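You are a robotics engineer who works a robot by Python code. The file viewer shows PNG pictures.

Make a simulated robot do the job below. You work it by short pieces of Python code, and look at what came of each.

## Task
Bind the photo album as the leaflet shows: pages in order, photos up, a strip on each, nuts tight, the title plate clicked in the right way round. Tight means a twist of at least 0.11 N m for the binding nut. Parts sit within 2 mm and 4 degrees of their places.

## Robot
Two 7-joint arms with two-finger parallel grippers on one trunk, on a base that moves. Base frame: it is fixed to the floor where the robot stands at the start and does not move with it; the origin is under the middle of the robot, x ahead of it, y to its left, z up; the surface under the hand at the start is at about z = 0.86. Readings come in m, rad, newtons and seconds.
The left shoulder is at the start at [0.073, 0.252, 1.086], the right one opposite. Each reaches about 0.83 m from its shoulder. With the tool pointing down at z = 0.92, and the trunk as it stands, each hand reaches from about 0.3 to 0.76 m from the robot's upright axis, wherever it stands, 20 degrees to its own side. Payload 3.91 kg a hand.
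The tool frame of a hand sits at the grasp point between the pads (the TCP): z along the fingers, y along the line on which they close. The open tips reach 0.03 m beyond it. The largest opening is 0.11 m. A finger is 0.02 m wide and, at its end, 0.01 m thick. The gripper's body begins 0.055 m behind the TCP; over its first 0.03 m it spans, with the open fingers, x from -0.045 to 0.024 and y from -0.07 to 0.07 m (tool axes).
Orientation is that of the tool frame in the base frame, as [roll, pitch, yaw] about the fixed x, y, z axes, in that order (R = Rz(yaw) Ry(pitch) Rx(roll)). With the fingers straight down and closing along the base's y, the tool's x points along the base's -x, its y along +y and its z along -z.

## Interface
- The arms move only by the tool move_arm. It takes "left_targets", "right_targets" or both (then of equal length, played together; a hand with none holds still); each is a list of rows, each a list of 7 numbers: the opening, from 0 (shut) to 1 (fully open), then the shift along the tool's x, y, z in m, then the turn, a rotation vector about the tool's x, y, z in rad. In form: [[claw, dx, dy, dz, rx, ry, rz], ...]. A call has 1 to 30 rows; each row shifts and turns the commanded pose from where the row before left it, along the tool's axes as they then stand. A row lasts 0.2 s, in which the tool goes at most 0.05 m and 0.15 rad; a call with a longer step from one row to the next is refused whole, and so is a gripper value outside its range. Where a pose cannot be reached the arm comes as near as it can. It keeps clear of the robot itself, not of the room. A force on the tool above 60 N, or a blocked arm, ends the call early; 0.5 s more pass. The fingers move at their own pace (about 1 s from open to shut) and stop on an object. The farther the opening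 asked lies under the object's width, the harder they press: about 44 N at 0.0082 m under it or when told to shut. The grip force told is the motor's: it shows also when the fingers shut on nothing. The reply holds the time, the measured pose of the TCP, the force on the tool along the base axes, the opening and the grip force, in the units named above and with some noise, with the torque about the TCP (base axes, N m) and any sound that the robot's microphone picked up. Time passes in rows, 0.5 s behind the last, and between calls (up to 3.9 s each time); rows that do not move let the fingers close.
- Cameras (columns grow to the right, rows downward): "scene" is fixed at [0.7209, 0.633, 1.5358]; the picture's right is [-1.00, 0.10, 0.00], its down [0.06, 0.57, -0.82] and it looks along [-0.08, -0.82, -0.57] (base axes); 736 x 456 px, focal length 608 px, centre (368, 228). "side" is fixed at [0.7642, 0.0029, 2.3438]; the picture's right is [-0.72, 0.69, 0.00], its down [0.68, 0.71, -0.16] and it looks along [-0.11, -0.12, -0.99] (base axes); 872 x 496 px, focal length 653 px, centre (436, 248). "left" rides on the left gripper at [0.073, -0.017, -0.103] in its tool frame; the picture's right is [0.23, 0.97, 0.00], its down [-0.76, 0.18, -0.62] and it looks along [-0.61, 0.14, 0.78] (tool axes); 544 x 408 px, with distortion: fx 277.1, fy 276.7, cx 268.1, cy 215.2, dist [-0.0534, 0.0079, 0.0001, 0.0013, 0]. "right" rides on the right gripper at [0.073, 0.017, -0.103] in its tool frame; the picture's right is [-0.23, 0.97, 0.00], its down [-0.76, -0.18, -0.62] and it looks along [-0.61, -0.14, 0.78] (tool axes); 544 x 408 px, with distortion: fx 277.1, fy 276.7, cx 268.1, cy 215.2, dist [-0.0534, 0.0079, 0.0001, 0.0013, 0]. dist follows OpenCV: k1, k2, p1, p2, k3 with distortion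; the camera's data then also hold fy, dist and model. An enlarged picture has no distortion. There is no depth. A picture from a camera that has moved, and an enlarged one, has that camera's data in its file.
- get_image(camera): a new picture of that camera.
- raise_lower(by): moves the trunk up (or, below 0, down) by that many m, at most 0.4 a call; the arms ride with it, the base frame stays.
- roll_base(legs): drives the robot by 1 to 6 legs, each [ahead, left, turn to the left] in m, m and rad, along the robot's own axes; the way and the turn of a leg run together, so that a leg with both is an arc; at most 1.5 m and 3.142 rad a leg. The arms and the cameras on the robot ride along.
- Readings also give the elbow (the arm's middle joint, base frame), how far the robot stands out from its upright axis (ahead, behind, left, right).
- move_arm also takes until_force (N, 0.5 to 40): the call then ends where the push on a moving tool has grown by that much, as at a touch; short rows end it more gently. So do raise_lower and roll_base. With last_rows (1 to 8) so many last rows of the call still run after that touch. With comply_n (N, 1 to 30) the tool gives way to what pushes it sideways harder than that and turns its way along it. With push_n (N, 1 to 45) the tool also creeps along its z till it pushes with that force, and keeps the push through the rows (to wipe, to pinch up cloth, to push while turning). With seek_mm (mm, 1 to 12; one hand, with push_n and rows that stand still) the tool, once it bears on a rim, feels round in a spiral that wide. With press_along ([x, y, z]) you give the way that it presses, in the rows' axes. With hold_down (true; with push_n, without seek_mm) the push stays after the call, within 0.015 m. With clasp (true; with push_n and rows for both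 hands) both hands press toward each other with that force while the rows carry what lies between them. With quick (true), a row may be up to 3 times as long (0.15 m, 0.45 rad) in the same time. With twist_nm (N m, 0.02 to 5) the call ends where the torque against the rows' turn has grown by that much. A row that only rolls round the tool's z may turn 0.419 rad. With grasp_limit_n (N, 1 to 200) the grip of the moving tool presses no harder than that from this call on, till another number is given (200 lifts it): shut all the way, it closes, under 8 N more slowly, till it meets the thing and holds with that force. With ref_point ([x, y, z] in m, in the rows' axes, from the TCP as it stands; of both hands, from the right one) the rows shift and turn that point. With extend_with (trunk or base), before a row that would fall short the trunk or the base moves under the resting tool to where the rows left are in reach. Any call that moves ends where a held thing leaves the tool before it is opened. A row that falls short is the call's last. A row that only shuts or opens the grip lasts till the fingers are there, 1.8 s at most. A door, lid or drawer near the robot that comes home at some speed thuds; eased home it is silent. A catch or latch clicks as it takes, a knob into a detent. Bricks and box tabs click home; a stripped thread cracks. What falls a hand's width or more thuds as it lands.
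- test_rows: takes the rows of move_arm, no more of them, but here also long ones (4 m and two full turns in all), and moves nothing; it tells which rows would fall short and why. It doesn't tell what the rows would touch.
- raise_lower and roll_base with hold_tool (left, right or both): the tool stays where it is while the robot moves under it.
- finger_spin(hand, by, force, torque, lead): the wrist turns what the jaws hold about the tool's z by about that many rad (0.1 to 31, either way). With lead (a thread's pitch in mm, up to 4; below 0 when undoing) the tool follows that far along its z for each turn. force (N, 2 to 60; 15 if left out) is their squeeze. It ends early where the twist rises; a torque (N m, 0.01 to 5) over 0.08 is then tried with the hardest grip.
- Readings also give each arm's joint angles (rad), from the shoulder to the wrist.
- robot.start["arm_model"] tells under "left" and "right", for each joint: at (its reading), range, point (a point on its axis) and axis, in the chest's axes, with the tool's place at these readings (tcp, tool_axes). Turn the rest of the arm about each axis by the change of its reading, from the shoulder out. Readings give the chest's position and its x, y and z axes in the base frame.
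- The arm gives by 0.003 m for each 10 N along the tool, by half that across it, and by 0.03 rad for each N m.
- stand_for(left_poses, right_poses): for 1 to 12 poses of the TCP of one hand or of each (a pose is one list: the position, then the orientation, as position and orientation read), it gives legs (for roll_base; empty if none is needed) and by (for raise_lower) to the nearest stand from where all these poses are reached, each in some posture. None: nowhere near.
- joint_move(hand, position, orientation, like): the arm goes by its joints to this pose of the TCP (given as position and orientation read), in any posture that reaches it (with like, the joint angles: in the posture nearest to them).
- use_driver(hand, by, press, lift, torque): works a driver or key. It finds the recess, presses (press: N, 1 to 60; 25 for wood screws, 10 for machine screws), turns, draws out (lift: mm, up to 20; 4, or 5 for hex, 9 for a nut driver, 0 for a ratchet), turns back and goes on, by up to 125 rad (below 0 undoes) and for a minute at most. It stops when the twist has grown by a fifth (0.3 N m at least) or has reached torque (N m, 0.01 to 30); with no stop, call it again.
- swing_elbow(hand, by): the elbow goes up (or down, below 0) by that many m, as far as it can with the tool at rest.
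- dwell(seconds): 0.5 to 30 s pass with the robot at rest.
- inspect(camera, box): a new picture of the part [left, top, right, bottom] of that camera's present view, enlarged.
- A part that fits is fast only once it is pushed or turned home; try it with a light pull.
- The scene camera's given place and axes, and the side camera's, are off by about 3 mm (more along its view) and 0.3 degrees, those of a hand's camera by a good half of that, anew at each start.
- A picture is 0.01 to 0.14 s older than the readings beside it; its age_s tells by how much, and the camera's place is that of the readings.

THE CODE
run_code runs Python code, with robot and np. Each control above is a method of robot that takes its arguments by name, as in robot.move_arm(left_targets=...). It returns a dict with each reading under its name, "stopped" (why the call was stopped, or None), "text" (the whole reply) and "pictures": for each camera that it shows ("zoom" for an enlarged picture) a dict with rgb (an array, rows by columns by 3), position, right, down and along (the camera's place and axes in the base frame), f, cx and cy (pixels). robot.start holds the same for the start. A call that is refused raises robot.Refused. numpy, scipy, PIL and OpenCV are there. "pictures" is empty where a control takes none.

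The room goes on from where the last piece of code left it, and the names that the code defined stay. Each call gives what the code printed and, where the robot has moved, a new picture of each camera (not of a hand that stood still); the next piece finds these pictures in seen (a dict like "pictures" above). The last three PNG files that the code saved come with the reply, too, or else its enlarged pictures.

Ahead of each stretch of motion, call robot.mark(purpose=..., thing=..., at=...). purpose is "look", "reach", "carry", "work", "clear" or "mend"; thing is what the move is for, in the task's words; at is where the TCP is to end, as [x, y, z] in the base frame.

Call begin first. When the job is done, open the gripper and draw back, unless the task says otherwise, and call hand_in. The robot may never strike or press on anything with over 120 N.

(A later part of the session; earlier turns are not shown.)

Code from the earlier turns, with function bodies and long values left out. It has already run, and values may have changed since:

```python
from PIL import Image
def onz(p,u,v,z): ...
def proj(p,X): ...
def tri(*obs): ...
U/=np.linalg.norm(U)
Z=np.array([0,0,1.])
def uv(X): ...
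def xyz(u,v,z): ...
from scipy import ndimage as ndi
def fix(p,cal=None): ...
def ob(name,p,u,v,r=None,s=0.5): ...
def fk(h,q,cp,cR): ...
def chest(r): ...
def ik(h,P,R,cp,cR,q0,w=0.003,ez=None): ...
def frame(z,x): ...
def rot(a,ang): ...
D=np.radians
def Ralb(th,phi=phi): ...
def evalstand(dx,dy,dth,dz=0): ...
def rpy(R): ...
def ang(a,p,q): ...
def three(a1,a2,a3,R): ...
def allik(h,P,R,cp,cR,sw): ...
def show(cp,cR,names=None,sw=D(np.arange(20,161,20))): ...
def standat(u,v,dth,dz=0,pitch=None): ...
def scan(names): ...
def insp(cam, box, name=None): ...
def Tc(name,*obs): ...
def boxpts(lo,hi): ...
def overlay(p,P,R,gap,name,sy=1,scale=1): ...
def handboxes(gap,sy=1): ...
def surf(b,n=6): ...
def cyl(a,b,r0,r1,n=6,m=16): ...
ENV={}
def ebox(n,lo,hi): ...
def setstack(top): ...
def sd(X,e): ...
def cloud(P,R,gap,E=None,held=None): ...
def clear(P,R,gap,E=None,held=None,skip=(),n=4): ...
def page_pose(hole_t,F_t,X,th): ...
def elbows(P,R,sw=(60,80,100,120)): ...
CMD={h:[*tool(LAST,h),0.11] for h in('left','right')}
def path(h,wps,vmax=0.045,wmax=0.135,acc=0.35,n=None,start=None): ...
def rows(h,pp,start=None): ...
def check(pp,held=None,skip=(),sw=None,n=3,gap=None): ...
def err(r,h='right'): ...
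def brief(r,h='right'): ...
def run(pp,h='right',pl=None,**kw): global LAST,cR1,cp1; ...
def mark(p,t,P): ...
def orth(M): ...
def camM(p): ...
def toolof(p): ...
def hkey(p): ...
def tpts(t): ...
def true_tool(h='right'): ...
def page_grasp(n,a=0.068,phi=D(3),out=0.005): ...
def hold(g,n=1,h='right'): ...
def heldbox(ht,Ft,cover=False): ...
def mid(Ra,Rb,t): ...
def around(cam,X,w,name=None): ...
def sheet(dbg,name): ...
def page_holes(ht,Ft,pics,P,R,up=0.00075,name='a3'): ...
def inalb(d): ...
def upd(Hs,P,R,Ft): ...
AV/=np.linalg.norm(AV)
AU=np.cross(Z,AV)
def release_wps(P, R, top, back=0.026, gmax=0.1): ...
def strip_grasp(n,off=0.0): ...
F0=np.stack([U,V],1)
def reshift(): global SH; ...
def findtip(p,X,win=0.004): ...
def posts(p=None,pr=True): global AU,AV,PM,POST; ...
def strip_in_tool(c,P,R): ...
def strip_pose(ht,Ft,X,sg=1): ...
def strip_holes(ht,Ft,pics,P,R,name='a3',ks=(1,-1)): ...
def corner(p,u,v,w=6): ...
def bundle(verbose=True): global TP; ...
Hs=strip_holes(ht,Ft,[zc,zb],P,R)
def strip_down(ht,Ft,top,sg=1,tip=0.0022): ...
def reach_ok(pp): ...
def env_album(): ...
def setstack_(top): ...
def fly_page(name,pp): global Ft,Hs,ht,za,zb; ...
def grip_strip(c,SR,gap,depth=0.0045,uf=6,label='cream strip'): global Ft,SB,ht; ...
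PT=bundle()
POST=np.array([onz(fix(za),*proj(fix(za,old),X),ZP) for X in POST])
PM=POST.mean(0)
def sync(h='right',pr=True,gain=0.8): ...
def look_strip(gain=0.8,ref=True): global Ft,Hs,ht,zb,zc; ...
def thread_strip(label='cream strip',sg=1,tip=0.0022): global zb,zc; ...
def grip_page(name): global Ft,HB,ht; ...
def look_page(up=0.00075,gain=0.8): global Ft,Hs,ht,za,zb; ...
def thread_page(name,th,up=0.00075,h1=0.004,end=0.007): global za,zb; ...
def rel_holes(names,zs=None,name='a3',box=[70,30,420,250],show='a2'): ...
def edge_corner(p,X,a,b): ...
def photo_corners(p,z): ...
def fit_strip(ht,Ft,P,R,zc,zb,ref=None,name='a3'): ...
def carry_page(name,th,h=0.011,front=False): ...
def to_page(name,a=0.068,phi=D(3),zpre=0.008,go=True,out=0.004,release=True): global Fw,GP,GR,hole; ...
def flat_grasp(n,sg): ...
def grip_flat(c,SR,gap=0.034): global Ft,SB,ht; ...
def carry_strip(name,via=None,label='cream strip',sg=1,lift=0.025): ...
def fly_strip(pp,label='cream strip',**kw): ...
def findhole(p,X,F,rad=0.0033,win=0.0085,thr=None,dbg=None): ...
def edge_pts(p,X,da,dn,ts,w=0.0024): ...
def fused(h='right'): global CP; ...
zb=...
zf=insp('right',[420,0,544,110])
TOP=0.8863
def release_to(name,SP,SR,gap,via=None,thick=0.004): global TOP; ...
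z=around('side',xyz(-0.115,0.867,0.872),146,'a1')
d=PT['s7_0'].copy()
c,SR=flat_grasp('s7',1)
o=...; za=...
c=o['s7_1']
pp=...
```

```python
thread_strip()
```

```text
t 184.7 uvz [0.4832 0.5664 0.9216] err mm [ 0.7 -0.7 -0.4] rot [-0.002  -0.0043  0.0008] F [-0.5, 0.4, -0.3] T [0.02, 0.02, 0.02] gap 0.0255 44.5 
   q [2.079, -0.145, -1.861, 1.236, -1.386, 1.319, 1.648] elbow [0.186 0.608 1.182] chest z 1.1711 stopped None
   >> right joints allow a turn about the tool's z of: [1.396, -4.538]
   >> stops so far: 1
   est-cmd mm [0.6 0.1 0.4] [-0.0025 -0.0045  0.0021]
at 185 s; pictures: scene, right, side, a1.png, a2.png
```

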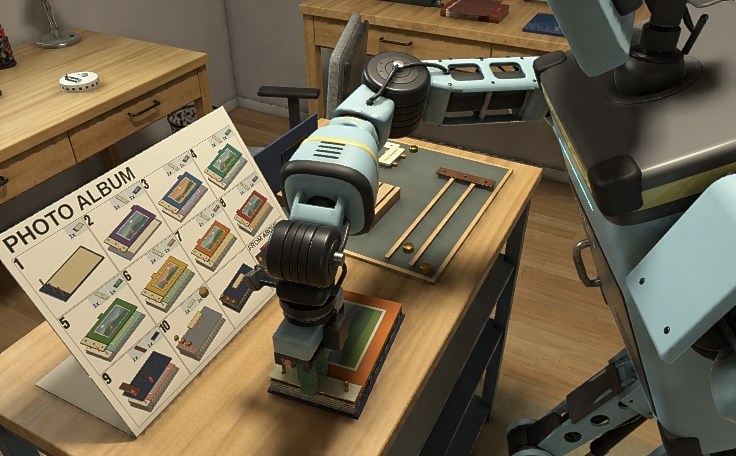

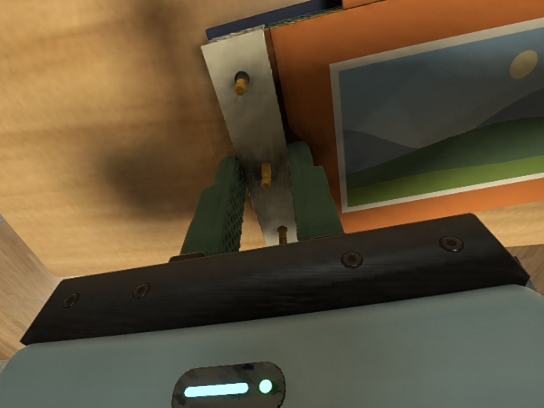

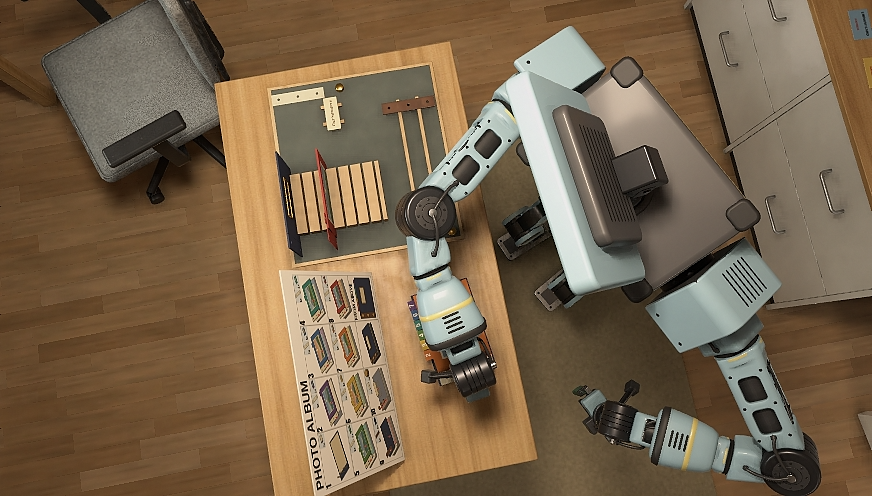

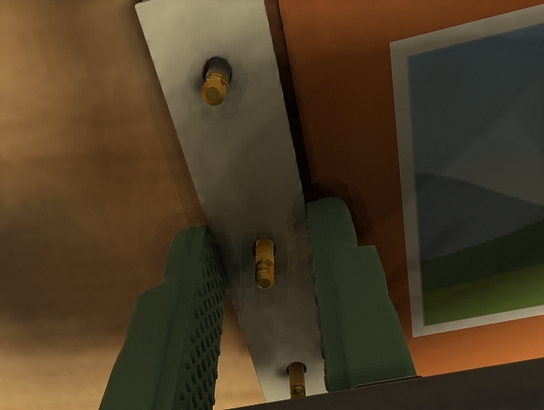

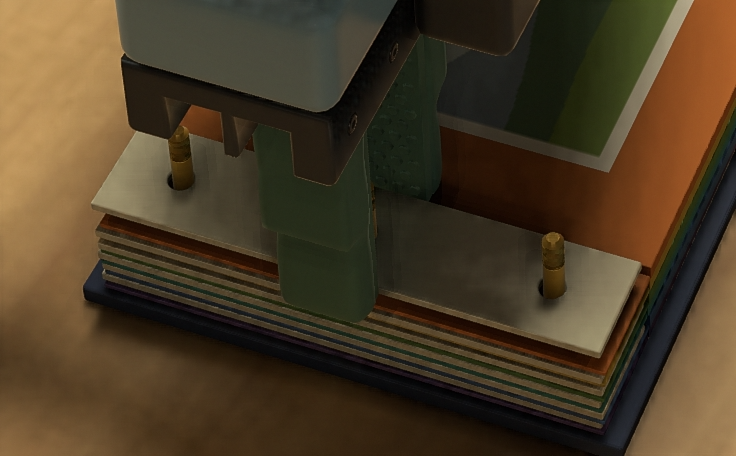

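```python
ok=False
if to_page('red',a=0.068,phi=D(7)):
    za=around('side',PM,146,'a1');zb=around('scene',PM-Z*0.02,123,'a2');posts(za)
    if grip_page('red'):
        pp=carry_page('red',9.5,front=True);ok=reach_ok(pp)
```

```text
18 rows [(11.9, ('f1', 'red'), 17), (12.1, ('f2', 'red'), 17), (23.9, ('drv', 'plate'), 17), (37.9, ('drv', 'tray'), 17), (38.8, ('f1b', 'red'), 17), (38.9, ('f2b', 'red'), 17)]
  reach 0.325 0.556 every row is in reach
  reach 0.325 0.556 every row is in reach
t 189.7 uvz [-0.0803  0.8068  0.9404] err mm [-1.2 -1.5 -4.6] rot [ 0.0043  0.0015 -0.0026] F [-0.2, -0.1, 0.9] T [-0.02, 0.01, -0.01] gap 0.0148 0.0 
   q [1.99, 1.426, -2.255, 1.244, 0.278, 1.346, -2.206] elbow [-0.285  0.555  1.142] chest z 1.1699 stopped None
   >> right joints allow a turn about the tool's z of: [5.236, -0.873]
   >> stops so far: 1
   est-cmd mm [-0.8 -0.9 -3.6] [ 0.0038  0.0025 -0.003 ]
  post moved [-0.03  0.26  0.  ] d 3.1  post moved [0.07 0.1  0.  ] d 3.0  post moved [-0.02  0.1   0.  ] d 3.0
  PM [0.483  0.5673 0.9114] span 0.09208539103505528
t 190.9 uvz [-0.0404  0.8077  0.9345] err mm [ 0.7 -0.8 -2.5] rot [ 0.0052  0.0005 -0.0026] F [0.2, -0.4, 0.0] T [-0.01, 0.02, -0.01] gap 0.0148 0.1 
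   q [1.899, 1.405, -2.124, 1.326, 0.264, 1.234, -2.197] elbow [-0.28   0.56   1.136] chest z 1.1679 stopped None
   >> right joints allow a turn about the tool's z of: [5.236, -0.873]
   >> stops so far: 1
   est-cmd mm [ 0.6 -0.2 -1.4] [ 0.0042  0.0012 -0.0031]
t 191.6 uvz [-0.0403  0.8077  0.9346] err mm [ 0.5 -0.6 -1.6] rot [ 0.0029  0.0008 -0.0018] F [-1.0, -0.2, 0.4] T [-0.02, 0.03, 0.02] gap 0.003 44.2 
   q [1.897, 1.405, -2.124, 1.325, 0.264, 1.234, -2.196] elbow [-0.28   0.56   1.136] chest z 1.1679 stopped None
   >> right joints allow a turn about the tool's z of: [5.236, -0.873]
   >> stops so far: 1
17 rows [(12.8, ('held', 'posts'), 16), (29.0, ('held', 'album'), 16), (29.9, ('drv', 'plate'), 0), (37.6, ('f1', 'rack'), 0), (37.7, ('f2', 'rack'), 0), (40.3, ('body', 'rails'), 16), (40.9, ('wrist', 'rack'), 16)]
  over rack [-14, 12, 42, 56, 67, 77, 90, 110, 130] [0, 0, -19, -47, -72, -95, -115, -134, -150]
  reach 0.325 0.536 every row is in reach
at 192 s; pictures: scene, right, side, a1.png, a2.png
```

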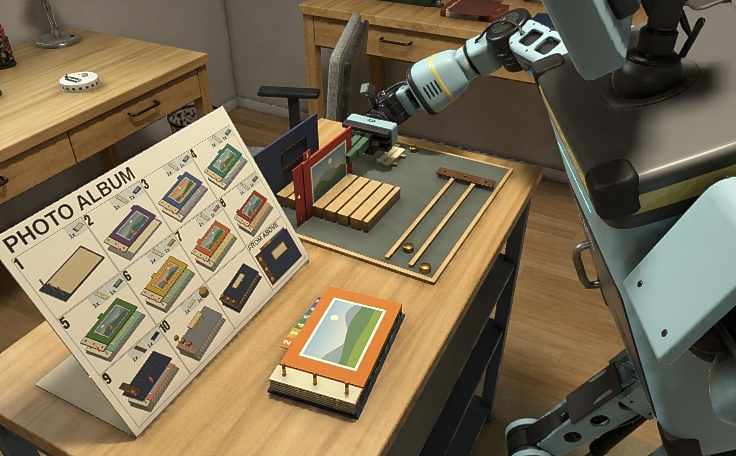

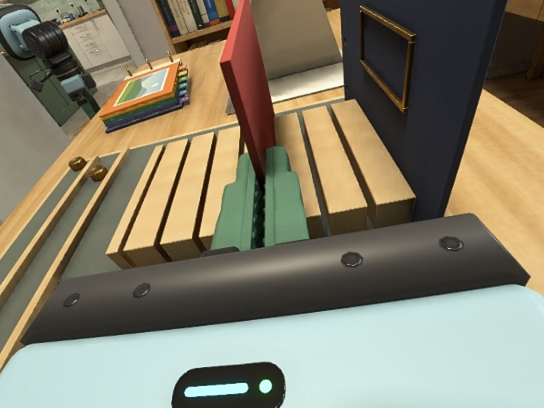

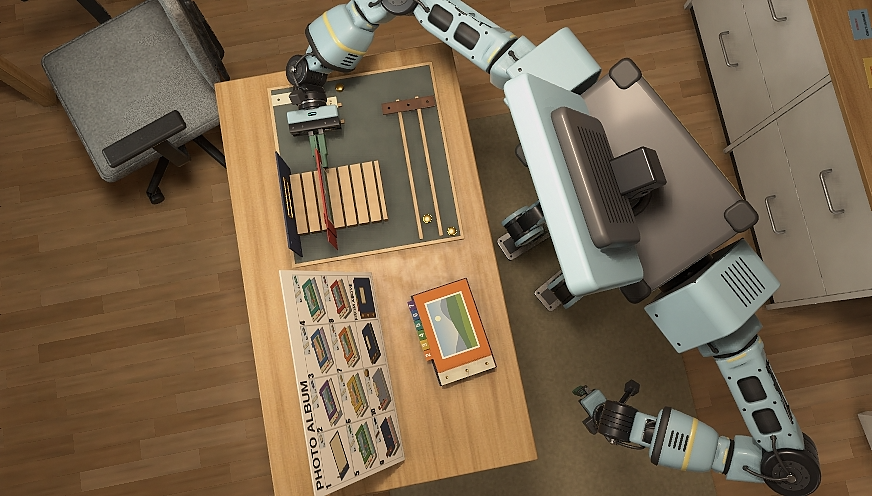

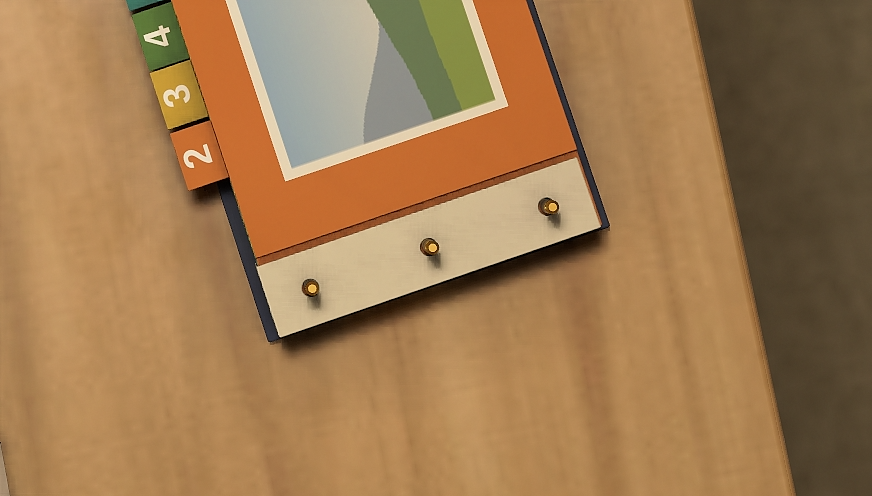

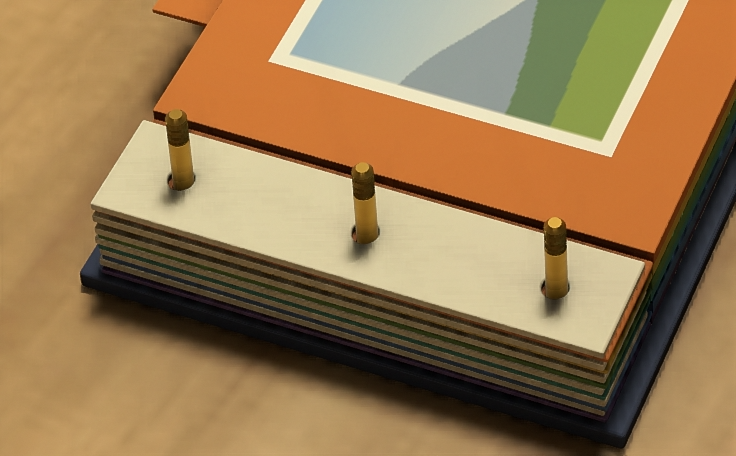

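```python
fly_page('red',pp)
if np.abs(inalb(Hs-POST)[:,:2]).max()<5 and inalb(Hs-POST)[:,2].min()>5: thread_page('red',9.5,end=0.0055)
```

```text
t 195.4 uvz [0.2924 0.5983 0.9562] err mm [-1.2 -1.7  0.8] rot [-0.0074 -0.0006  0.0047] F [-0.3, -0.3, -0.1] T [-0.03, 0.0, 0.0] gap 0.003 44.6 
   q [1.646, 1.004, -1.73, 2.091, 0.07, 0.257, -0.515] elbow [-0.178  0.632  1.087] chest z 1.1689 stopped None
   >> right joints allow a turn about the tool's z of: [4.538, -3.665]
   >> stops so far: 1
   est-cmd mm [-0.7 -1.8  0.5] [-0.0091 -0.001   0.0059]
     side d 6.29 res 0.03 n 48     scene d 6.40 res 0.04 n 48  vs model [ 0.  -0.9  0.2] ray miss 0.13
     side d 6.33 res 0.04 n 48     scene d 6.40 res 0.03 n 48  vs model [-0.1 -0.9  0.1] ray miss 0.12
     side d 6.29 res 0.02 n 48     scene d 6.39 res 0.04 n 48  vs model [-0.2 -0.8 -0. ] ray miss 0.09
[[-0.   -3.1  11.5 ]
 [-0.43 -2.97 11.09]
 [-0.7  -2.97 10.67]]
t 196.2 uvz [0.2931 0.6005 0.9466] err mm [-0.5  0.1 -1.7] rot [0.0018 0.0028 0.0005] F [0.6, 0.3, -1.2] T [-0.03, 0.02, 0.01] gap 0.003 43.7 
   q [1.607, 0.997, -1.71, 2.068, 0.075, 0.265, -0.529] elbow [-0.178  0.633  1.08 ] chest z 1.1689 stopped None
   >> right joints allow a turn about the tool's z of: [4.538, -3.491]
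   >> stops so far: 1
   est-cmd mm [-0.3  0.4 -0.8] [0.0013 0.0021 0.0006]
     side d 6.33 res 0.02 n 48     scene d 6.33 res 0.04 n 48  vs model [-0.5  1.1 -0.8] ray miss 0.09
     side d 6.47 res 0.05 n 48     scene d 6.37 res 0.04 n 48  vs model [-0.5  1.1 -0.7] ray miss 0.09
     side d 6.32 res 0.03 n 48     scene d 6.39 res 0.05 n 48  vs model [-0.4  1.1 -0.6] ray miss 0.02
[[-0.73  1.    3.08]
 [-0.87  1.14  3.11]
 [-0.67  1.09  3.3 ]]
5 rows [(15.6, ('body', 'rails'), 4), (16.3, ('body', 'rimL'), 4), (20.7, ('f1b', 'album'), 4), (21.3, ('body', 'tray'), 4)]
t 197.7 uvz [0.2934 0.5991 0.9297] err mm [-0.7 -0.3  0.3] rot [ 0.0039  0.0025 -0.0004] F [-0.2, 0.9, -0.7] T [-0.03, 0.02, -0.01] gap 0.003 43.6 
   q [1.546, 0.983, -1.688, 2.039, 0.068, 0.278, -0.565] elbow [-0.175  0.63   1.067] chest z 1.1689 stopped None
   >> right joints allow a turn about the tool's z of: [4.538, -3.491]
   >> stops so far: 1
   est-cmd mm [-0.4 -0.1  0.3] [ 0.0024  0.0017 -0.0011]
at 198 s; pictures: scene, right, side, a3.png, a1.png, a2.png
```

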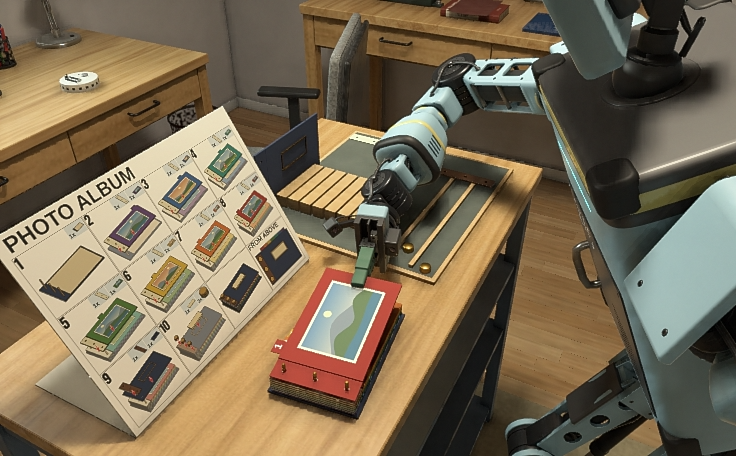

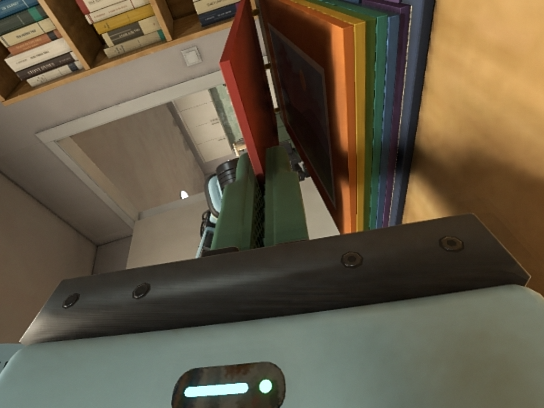

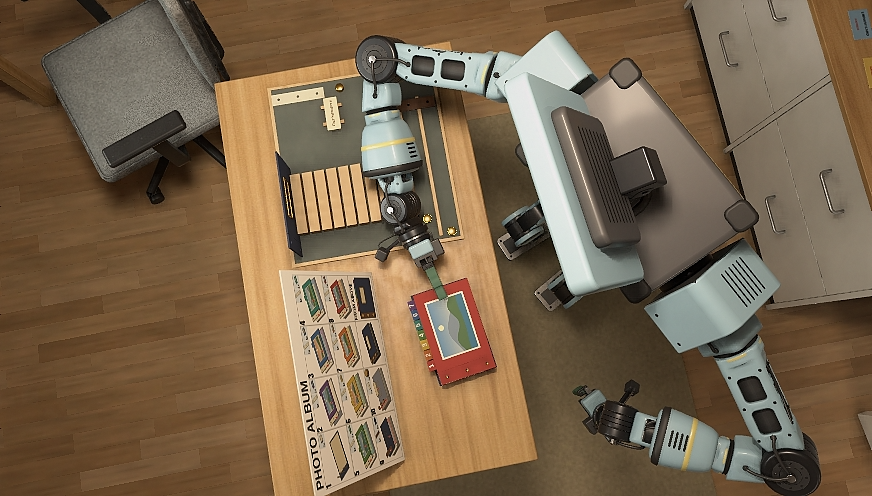

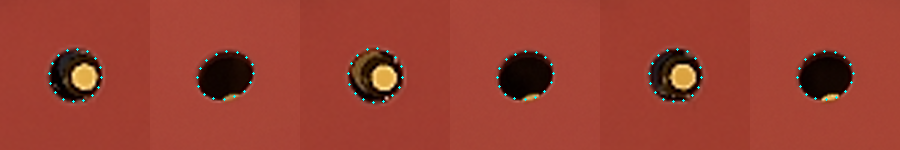

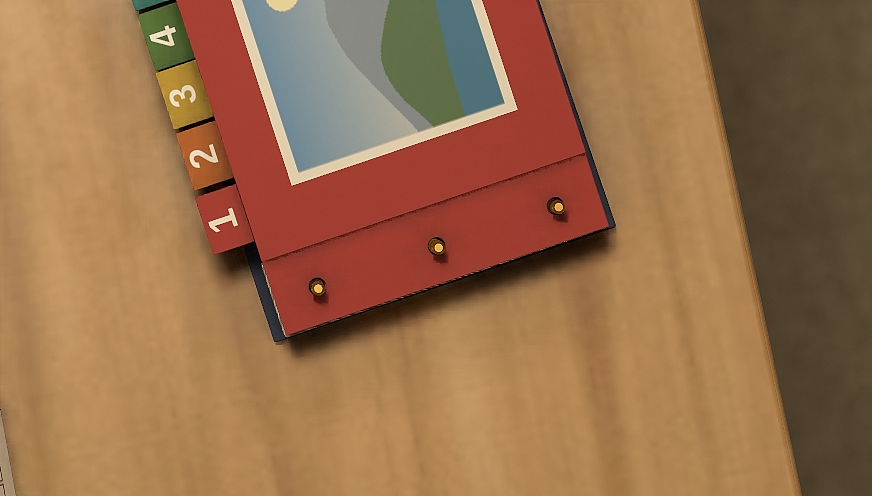

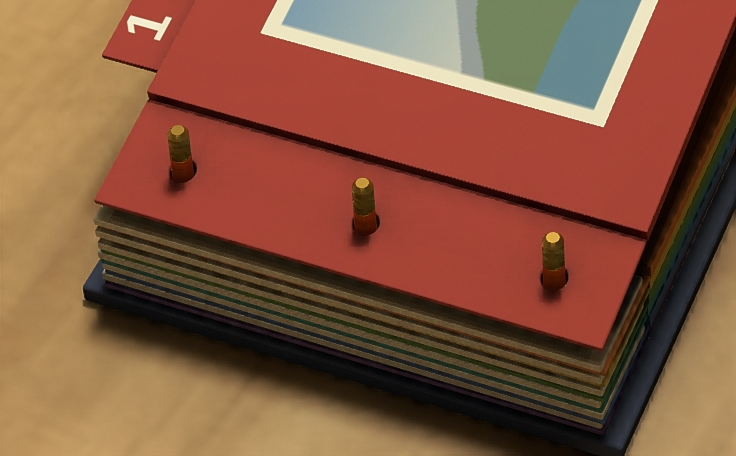

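```python
z6=around('side',xyz(-0.2145,0.849,0.872),146,'a1');z7=around('scene',xyz(-0.2145,0.83,0.872),123,'a2')
def profile(p,X,d,z,L=0.035):
    s=np.linspace(-L,L,141);W=X+np.outer(s,d);W[:,2]=z;w=proj(fix(p),W)-0.5
    return s,np.stack([ndi.map_coordinates(p['rgb'][...,k].astype(float),w.T[::-1],order=1) for k in range(3)],-1)
s,c_=profile(z6,xyz(-0.2145,0.825,0),U,0.8723)
for a,b in list(zip(s,c_))[::2]:print(round(a*1000,1),b.round().astype(int),end='; ')
```

```text
-35.0 [187 142  88]; -34.0 [189 146  93]; -33.0 [174 129  76]; -32.0 [213 166 108]; -31.0 [211 163 105]; -30.0 [212 165 107]; -29.0 [214 167 109]; -28.0 [213 166 108]; -27.0 [215 171 115]; -26.0 [110  96  70]; -25.0 [107 104  88]; -24.0 [107 104  88]; -23.0 [107 104  88]; -22.0 [107 104  87]; -21.0 [107 105  87]; -20.0 [106 105  86]; -19.0 [106 103  86]; -18.0 [106 102  85]; -17.0 [107 103  87]; -16.0 [108 104  88]; -15.0 [105 100  85]; -14.0 [95 88 68]; -13.0 [242 225 188]; -12.0 [226 208 167]; -11.0 [227 209 168]; -10.0 [228 209 168]; -9.0 [229 209 169]; -8.0 [227 209 169]; -7.0 [229 210 169]; -6.0 [228 209 169]; -5.0 [228 209 168]; -4.0 [228 209 169]; -3.0 [229 209 168]; -2.0 [228 209 168]; -1.0 [228 209 169]; 0.0 [228 208 167]; 1.0 [229 209 168]; 2.0 [228 208 167]; 3.0 [228 209 168]; 4.0 [229 210 169]; 5.0 [228 208 169]; 6.0 [227 208 168]; 7.0 [229 210 168]; 8.0 [228 209 168]; 9.0 [228 209 169]; 10.0 [228 210 169]; 11.0 [228 209 169]; 12.0 [226 209 168]; 13.0 [235 216 179]; 14.0 [93 82 63]; 15.0 [91 86 73]; 16.0 [93 89 74]; 17.0 [100  96  81]; 18.0 [102  98  84]; 19.0 [102 100  83]; 20.0 [105 101  86]; 21.0 [105 102  85]; 22.0 [105 101  85]; 23.0 [107 103  87]; 24.0 [109 105  88]; 25.0 [109 106  88]; 26.0 [109 104  87]; 27.0 [109 105  88]; 28.0 [109 106  89]; 29.0 [109 105  88]; 30.0 [108 105  87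]; 31.0 [108 105  87]; 32.0 [109 106  88]; 33.0 [108 104  87]; 34.0 [108 104  87]; 35.0 [108 105  87];
at 198 s; pictures: a1.png, a2.png
```

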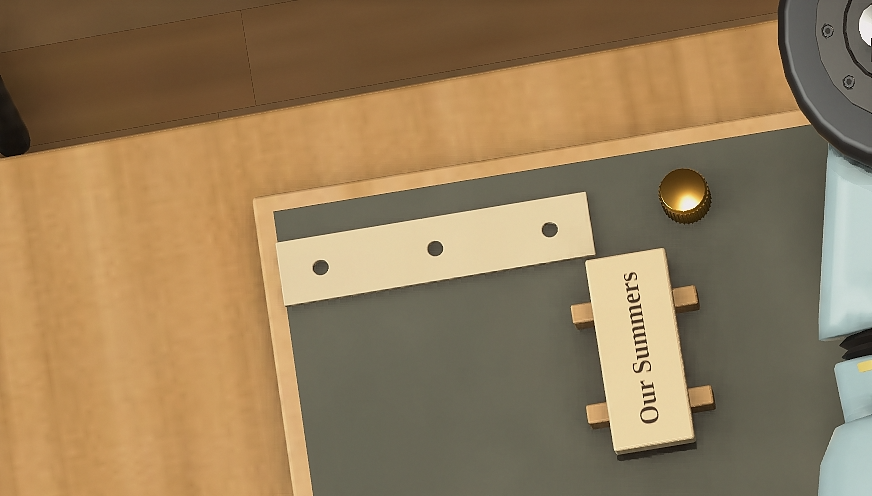

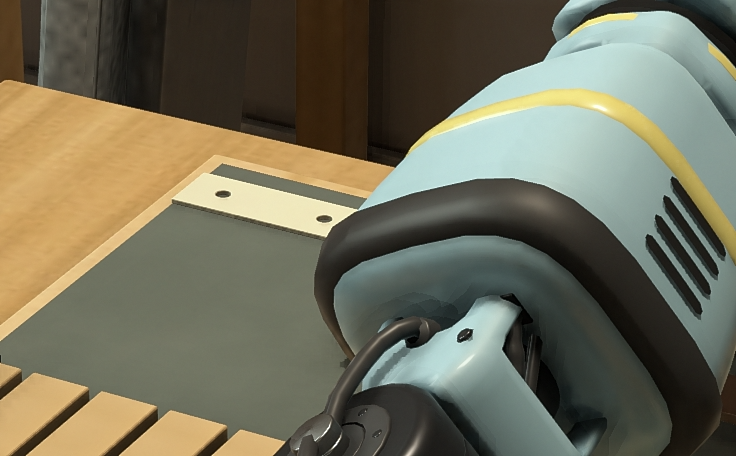

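```python
for k in('rimR','rimL','rimF'):ENV.pop(k)
c,SR=flat_grasp('s6',-1);print(uv(c),uv(SR[:,0]))
if release_to('red page',c+Z*0.042,SR,0.036,via=[(xyz(0.08,0.645,0.99),0.55),(xyz(-0.14,0.765,0.98),0.95)]):
    ZA=za=around('side',PM,146,'a1');posts(za)
    o=rel_holes(['s6_0','s6_1','s6_2'])
    c=o['s6_1']
    if grip_flat(c,SR):
        pp=carry_strip('s6',via=[(xyz(-0.17,0.80,0.96),0.1),(xyz(0.05,0.67,0.985),0.5)],lift=0.03)
        if pp: fly_strip(pp)
```

```text
[-0.2145  0.8488  0.8723] [0.0022 1.     0.    ]
g 0.04100000000000003
23 rows [(2.7, ('f1b', 'album'), 0), (4.1, ('f1', 'album'), 0), (15.3, ('f1', 'tray'), 22), (15.3, ('f2', 'tray'), 22)]
15 rows [(15.3, ('f1', 'tray'), 14), (15.3, ('f2', 'tray'), 14), (23.3, ('f1', 'table'), 14), (23.3, ('f2', 'table'), 14), (39.4, ('f2', 'plate'), 14), (43.3, ('f1b', 'tray'), 14), (55.1, ('f1', 'rack'), 6), (56.7, ('f1', 'plate'), 13)]
  reach 0.316 0.538 every row is in reach
t 203.3 uvz [-0.2163  0.8485  0.9149] err mm [-1.8 -0.3  0.6] rot [ 0.005   0.0026 -0.0024] F [-1.7, -0.6, -1.2] T [0.01, 0.03, -0.02] gap 0.036 0.1 
   q [2.384, 1.431, -2.194, 1.34, -1.459, 1.353, 0.333] elbow [-0.286  0.556  1.169] chest z 1.1669 stopped None
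   >> right joints allow a turn about the tool's z of: [2.618, -3.316]
   >> stops so far: 1
   est-cmd mm [-1.2 -0.2  1.8] [ 0.0052  0.0019 -0.001 ]
  post moved [ 0.01 -0.02  0.  ] d 3.1  post moved [0.   0.01 0.  ] d 3.0  post moved [ 0.05 -0.03  0.  ] d 3.0
  PM [0.483  0.5673 0.9114] span 0.09208878174346981
   s6_0 vs model [-0.13 -0.31  0.  ] d 6.38 in tool [-45.9  -0.7  43.6]
   s6_1 vs model [-0.15 -0.54  0.  ] d 6.38 in tool [-0.2 -0.7 43.4]
   s6_2 vs model [-0.18 -0.66  0.  ] d 6.37 in tool [45.7 -0.8 43.2]
t 205.3 uvz [-0.2136  0.8465  0.8985] err mm [ 1.  -1.7  1.7] rot [-0.     -0.0026 -0.0024] F [-0.3, -0.7, 0.6] T [0.04, 0.01, 0.0] gap 0.0343 0.1 
   q [2.342, 1.428, -2.197, 1.346, -1.459, 1.304, 0.34] elbow [-0.286  0.557  1.166] chest z 1.1669 stopped stopped in row 7 (right hand): the force on the tool changed by as much as was asked; the commanded pose now lies on the row's line, as far along as the tool got
   >> right joints allow a turn about the tool's z of: [2.618, -3.316]
   >> stops so far: 1
   >> stopped in row 7 (right hand): the force on the tool changed by as much as was asked; the commanded pose now lies on the row's line, as far along as the tool got
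   est-cmd mm [ 1.  -0.9  2.4] [-0.0006 -0.0035 -0.0009]
  tips below the strip top by 3.1
t 205.9 uvz [-0.2136  0.8466  0.8985] err mm [ 0.1 -0.7 -0.6] rot [0.0006 0.0009 0.0005] F [-0.4, -0.5, 0.3] T [-0.03, 0.0, -0.04] gap 0.0256 44.2 
   q [2.342, 1.428, -2.197, 1.346, -1.459, 1.304, 0.342] elbow [-0.286  0.557  1.166] chest z 1.1669 stopped None
   >> right joints allow a turn about the tool's z of: [2.618, -3.316]
   >> stops so far: 1
  in tool [0.0009 0.     0.0269]
19 rows [(6.0, ('held', 'posts'), 18), (12.0, ('f1', 'posts'), 18), (12.0, ('f2', 'posts'), 18), (22.9, ('f1', 'album'), 18), (22.9, ('f2', 'album'), 18), (23.1, ('held', 'album'), 18), (29.3, ('held', 'plate'), 0), (37.4, ('held', 'nut3'), 0)]
  reach 0.328 0.552 every row is in reach
t 210.4 uvz [0.4844 0.5654 0.9461] err mm [ 1.5 -1.1 -1.1] rot [-0.0051  0.0024 -0.002 ] F [0.4, 0.6, -0.7] T [-0.03, -0.02, 0.01] gap 0.0256 43.5 
   q [2.147, -0.134, -1.829, 1.265, -1.351, 1.354, 1.665] elbow [0.183 0.608 1.2  ] chest z 1.1667 stopped None
   >> right joints allow a turn about the tool's z of: [1.396, -4.538]
   >> stops so far: 1
   est-cmd mm [ 1.6 -1.1 -0.2] [-0.0048  0.     -0.0009]
  fit [-0.8 -0.4  0.3 -0.2  0.2  0.7  0.4  0.1 -0.  -0.7 -2.2 -0.1] res [ 0.1  0.5  0.   0.2  0.4  0.2 -0.8  0.1 -0.3 -0.8  0.2  0.6]
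  seen [[0.58, -0.82, 9.52], [0.52, -0.73, 8.97]]
at 210 s; pictures: scene, right, side, a1.png, a2.png, a3.png
```

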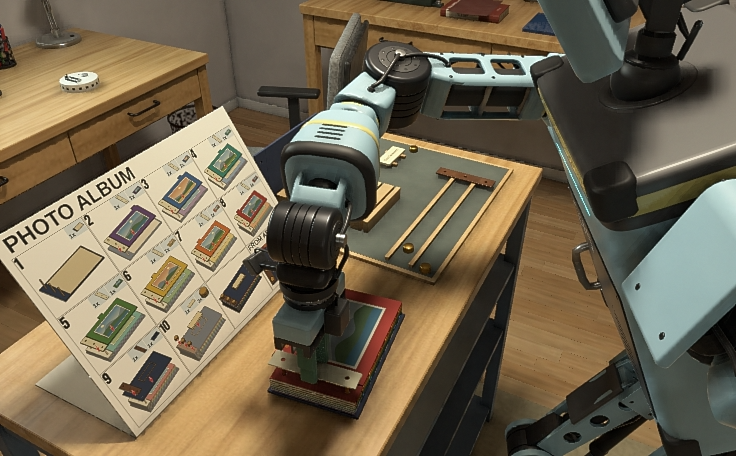

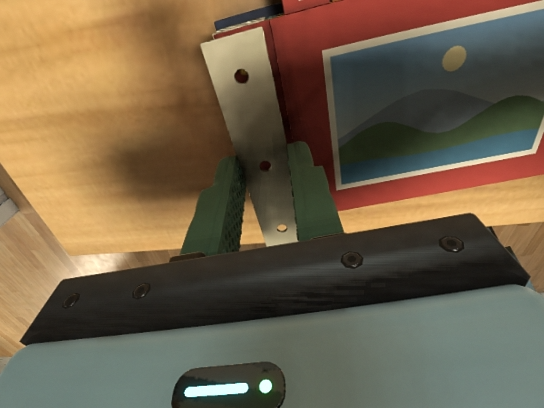

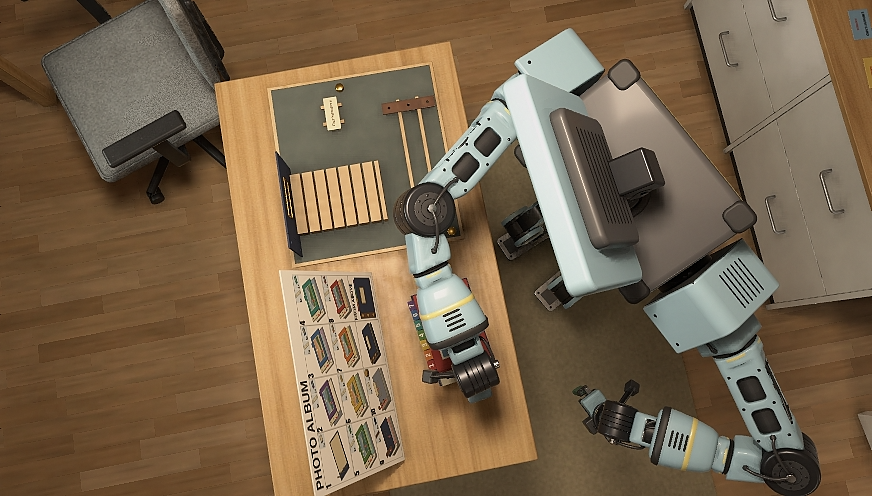

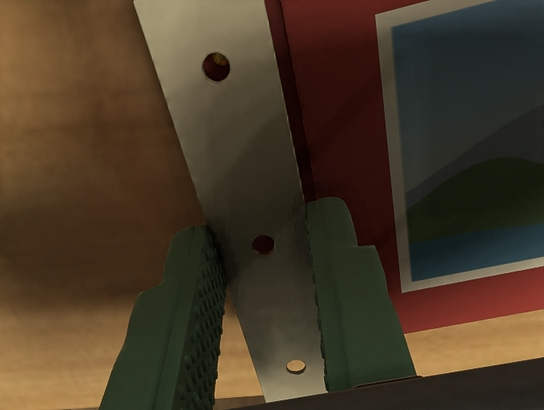

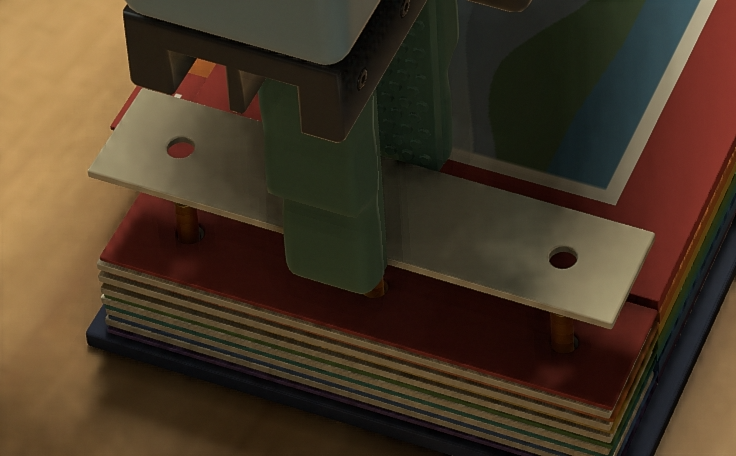

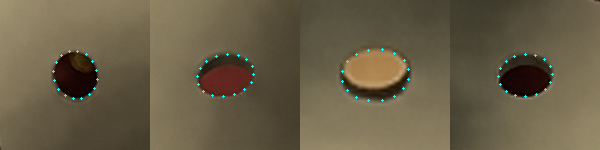

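```python
thread_strip()
```

```text
t 211.9 uvz [0.4825 0.5674 0.9238] err mm [-1.2  0.9 -2.2] rot [-0.0001 -0.0036 -0.0016] F [0.3, 0.5, -0.4] T [-0.03, -0.02, -0.02] gap 0.0256 43.9 
   q [2.108, -0.138, -1.854, 1.251, -1.37, 1.33, 1.656] elbow [0.184 0.609 1.184] chest z 1.1667 stopped None
   >> right joints allow a turn about the tool's z of: [1.396, -4.538]
   >> stops so far: 1
   est-cmd mm [-1.4  0.8 -1.4] [ 0.0008 -0.0052 -0.0009]
at 212 s; pictures: scene, right, side, a1.png, a2.png
```

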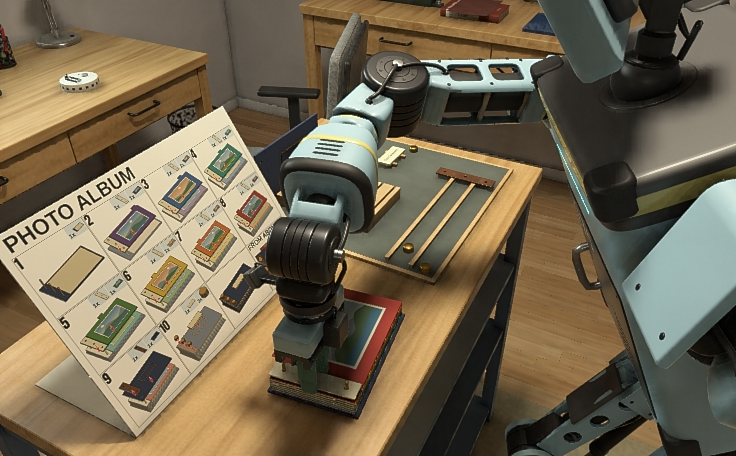

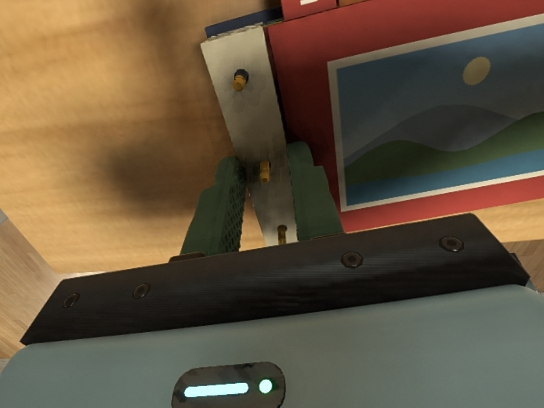

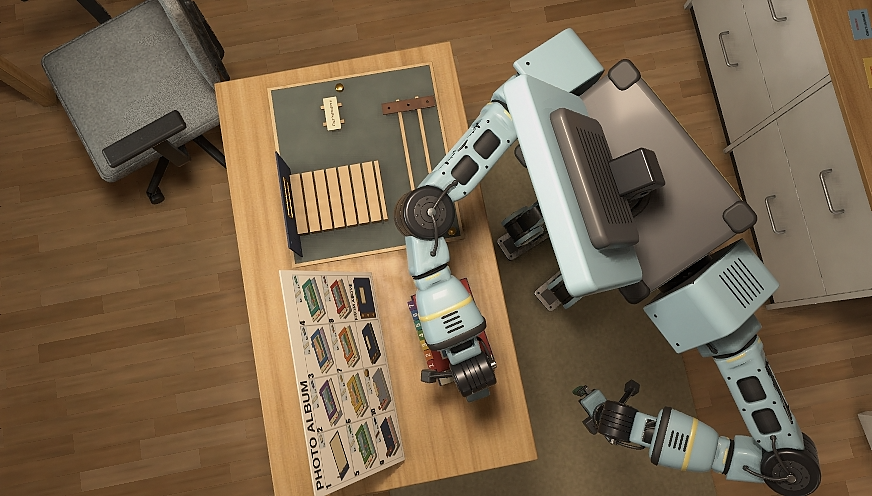

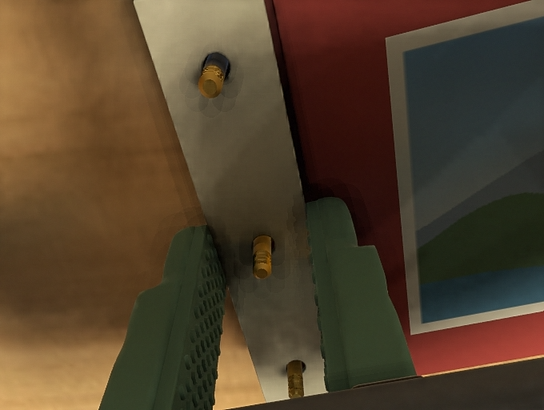

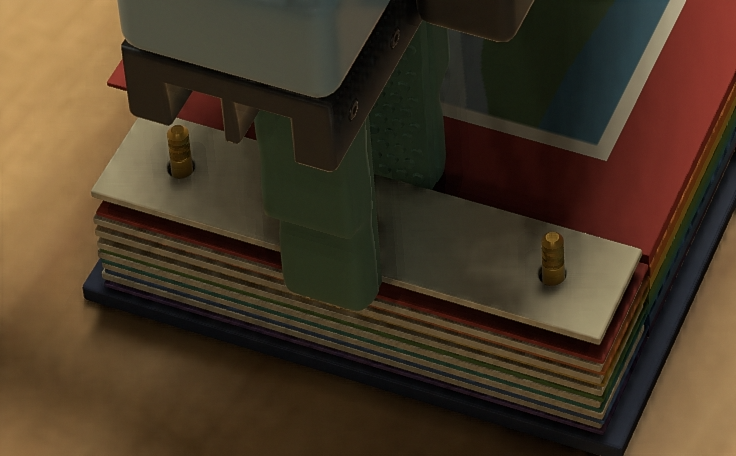

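```python
env_album();cov=ENV.pop('cover')
for a,ph in((0.068,11),(0.066,8),(0.066,6)):
    P_,R_,h_,F_=page_grasp('cover',a=a,phi=D(ph),out=0.004);ht_=R_.T@(h_-P_);Ft_=R_.T@F_
    for th in(8,9):
        X=PM.copy();X[2]=TOP+0.006;Pa,Ra=page_pose(ht_,Ft_,X,D(th))
        for s,(q,E) in elbows(Pa,Ra,(85,95,105)).items():print(a,ph,th,s,round(E[2],2),clear(Pa,Ra,0.004,E,n=3))
ENV['cover']=cov
to_page('cover',a=0.066,phi=D(7),zpre=0.025,go=False)
```

```text
0.068 11 8 85 1.03 [(6.7, 'wrist', 'rack'), (9.9, 'body', 'rails'), (15.6, 'f1b', 'album')]
0.068 11 8 95 1.06 [(5.7, 'wrist', 'rack'), (9.9, 'body', 'rails'), (15.6, 'f1b', 'album')]
0.068 11 8 105 1.1 [(9.9, 'body', 'rails'), (15.6, 'f1b', 'album'), (16.4, 'body', 'tray')]
0.068 11 9 85 1.03 [(15.1, 'body', 'rails'), (15.4, 'wrist', 'rack'), (19.0, 'f1b', 'album')]
0.068 11 9 95 1.07 [(10.5, 'wrist', 'rack'), (15.1, 'body', 'rails'), (19.0, 'f1b', 'album')]
0.068 11 9 105 1.11 [(15.1, 'body', 'rails'), (19.0, 'f1b', 'album'), (20.0, 'wrist', 'rack')]
0.066 8 8 85 1.03 [(8.9, 'wrist', 'rack'), (9.7, 'body', 'rails'), (15.8, 'f1b', 'album')]
0.066 8 8 95 1.06 [(9.7, 'body', 'rails'), (15.8, 'f1b', 'album'), (16.2, 'body', 'tray')]
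0.066 8 8 105 1.1 [(9.7, 'body', 'rails'), (15.8, 'f1b', 'album'), (16.2, 'body', 'tray')]
0.066 8 9 85 1.03 [(15.0, 'body', 'rails'), (15.5, 'wrist', 'rack'), (19.1, 'f1b', 'album')]
0.066 8 9 95 1.07 [(15.0, 'body', 'rails'), (19.1, 'f1b', 'album'), (20.1, 'body', 'nut1')]
0.066 8 9 105 1.11 [(15.0, 'body', 'rails'), (19.1, 'f1b', 'album'), (20.1, 'body', 'nut1')]
0.066 6 8 85 1.03 [(9.7, 'body', 'rails'), (13.6, 'wrist', 'rack'), (15.5, 'body', 'nut1')]
0.066 6 8 95 1.06 [(9.7, 'body', 'rails'), (15.5, 'body', 'nut1'), (15.9, 'f1b', 'album')]
0.066 6 8 105 1.1 [(9.7, 'body', 'rails'), (15.5, 'body', 'nut1'), (15.9, 'f1b', 'album')]
0.066 6 9 85 1.03 [(14.9, 'body', 'rails'), (18.4, 'wrist', 'rack'), (19.3, 'f1b', 'album')]
0.066 6 9 95 1.07 [(14.9, 'body', 'rails'), (19.3, 'f1b', 'album'), (19.5, 'body', 'nut1')]
0.066 6 9 105 1.11 [(14.9, 'body', 'rails'), (19.3, 'f1b', 'album'), (19.5, 'body', 'nut1')]
18 rows [(11.3, ('f2', 'cover'), 17), (11.9, ('f1', 'cover'), 17), (38.6, ('f2b', 'cover'), 17), (38.8, ('f1b', 'cover'), 17), (52.9, ('drv', 'tray'), 17), (55.3, ('f2', 'posts'), 0)]
  reach 0.347 0.623 every row is in reach
  reach 0.347 0.623 every row is in reach
at 212 s; pictures: scene, side
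```

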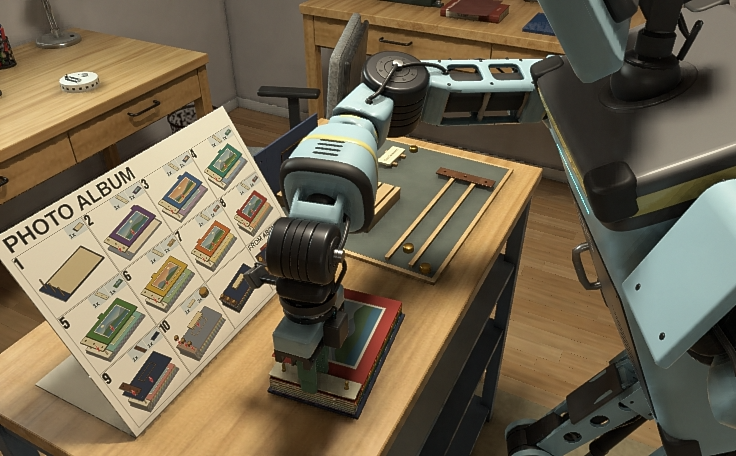

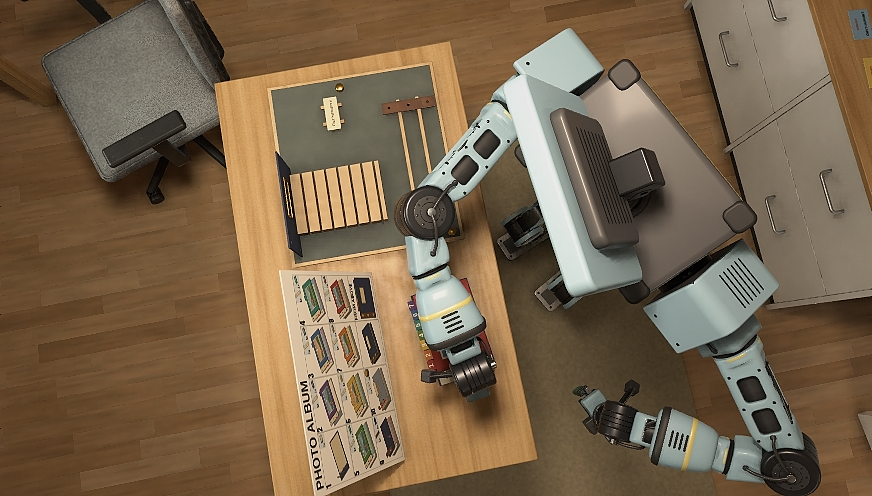

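```python
ok=False
if to_page('cover',a=0.066,phi=D(7),zpre=0.02):
    za=around('side',PM,146,'a1');zb=around('scene',PM-Z*0.02,123,'a2');posts(za)
    if grip_page('cover'):
        pp=carry_page('cover',8.5,h=0.012,front=True);ok=reach_ok(pp)
```

```text
18 rows [(11.3, ('f2', 'cover'), 17), (11.9, ('f1', 'cover'), 17), (38.6, ('f2b', 'cover'), 17), (38.8, ('f1b', 'cover'), 17), (47.9, ('drv', 'tray'), 17), (55.6, ('f1', 'rack'), 17)]
  reach 0.347 0.624 every row is in reach
  reach 0.347 0.624 every row is in reach
t 217.2 uvz [-0.0834  0.8923  0.9561] err mm [0.9 0.  1.1] rot [-0.0002  0.0034  0.0045] F [-1.0, -0.8, 0.3] T [0.03, 0.0, -0.02] gap 0.0145 0.0 
   q [1.672, 1.14, -1.824, 0.654, 0.225, 1.607, -2.019] elbow [-0.22   0.613  1.101] chest z 1.1668 stopped None
   >> right joints allow a turn about the tool's z of: [5.061, -1.047]
   >> stops so far: 1
   est-cmd mm [0.5 0.6 0.5] [-0.0006  0.0029  0.0042]
  post moved [-0.07  0.03  0.  ] d 3.1  post moved [-0.15  0.21  0.  ] d 3.0  post moved [-0.07  0.19  0.  ] d 3.0
  PM [0.4829 0.5674 0.9114] span 0.09192153430998848
t 218.4 uvz [-0.0473  0.8927  0.9324] err mm [-1.   0.3 -2.6] rot [ 0.0003  0.0054 -0.0033] F [0.6, 0.1, 0.1] T [0.0, 0.02, 0.01] gap 0.0145 0.2 
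   q [1.641, 1.122, -1.805, 0.752, 0.23, 1.491, -2.056] elbow [-0.216  0.616  1.092] chest z 1.1668 stopped None
   >> right joints allow a turn about the tool's z of: [5.236, -1.047]
   >> stops so far: 1
   est-cmd mm [-1.1  0.8 -1.9] [-0.0005  0.0046 -0.0043]
t 218.9 uvz [-0.0472  0.8921  0.9325] err mm [-0.2 -0.9 -1.3] rot [ 0.0025 -0.0003  0.0021] F [-1.3, 0.7, 0.2] T [0.11, 0.0, 0.16] gap 0.0034 44.4 
   q [1.641, 1.122, -1.806, 0.75, 0.23, 1.494, -2.054] elbow [-0.216  0.616  1.092] chest z 1.1668 stopped None
   >> right joints allow a turn about the tool's z of: [5.236, -1.047]
   >> stops so far: 1
17 rows [(0.8, ('held', 'leaflet'), 4), (13.7, ('held', 'posts'), 16), (23.9, ('held', 'album'), 16), (35.4, ('body', 'rails'), 16), (35.8, ('f1', 'rack'), 0), (35.8, ('f2', 'rack'), 0), (37.3, ('body', 'nut1'), 16)]
  over rack [-15, 14, 43, 57, 67, 76, 86, 97, 113] [0, 0, -20, -51, -83, -114, -144, -174, -202]
  reach 0.329 0.613 every row is in reach
at 219 s; pictures: scene, right, side, a1.png, a2.png
```

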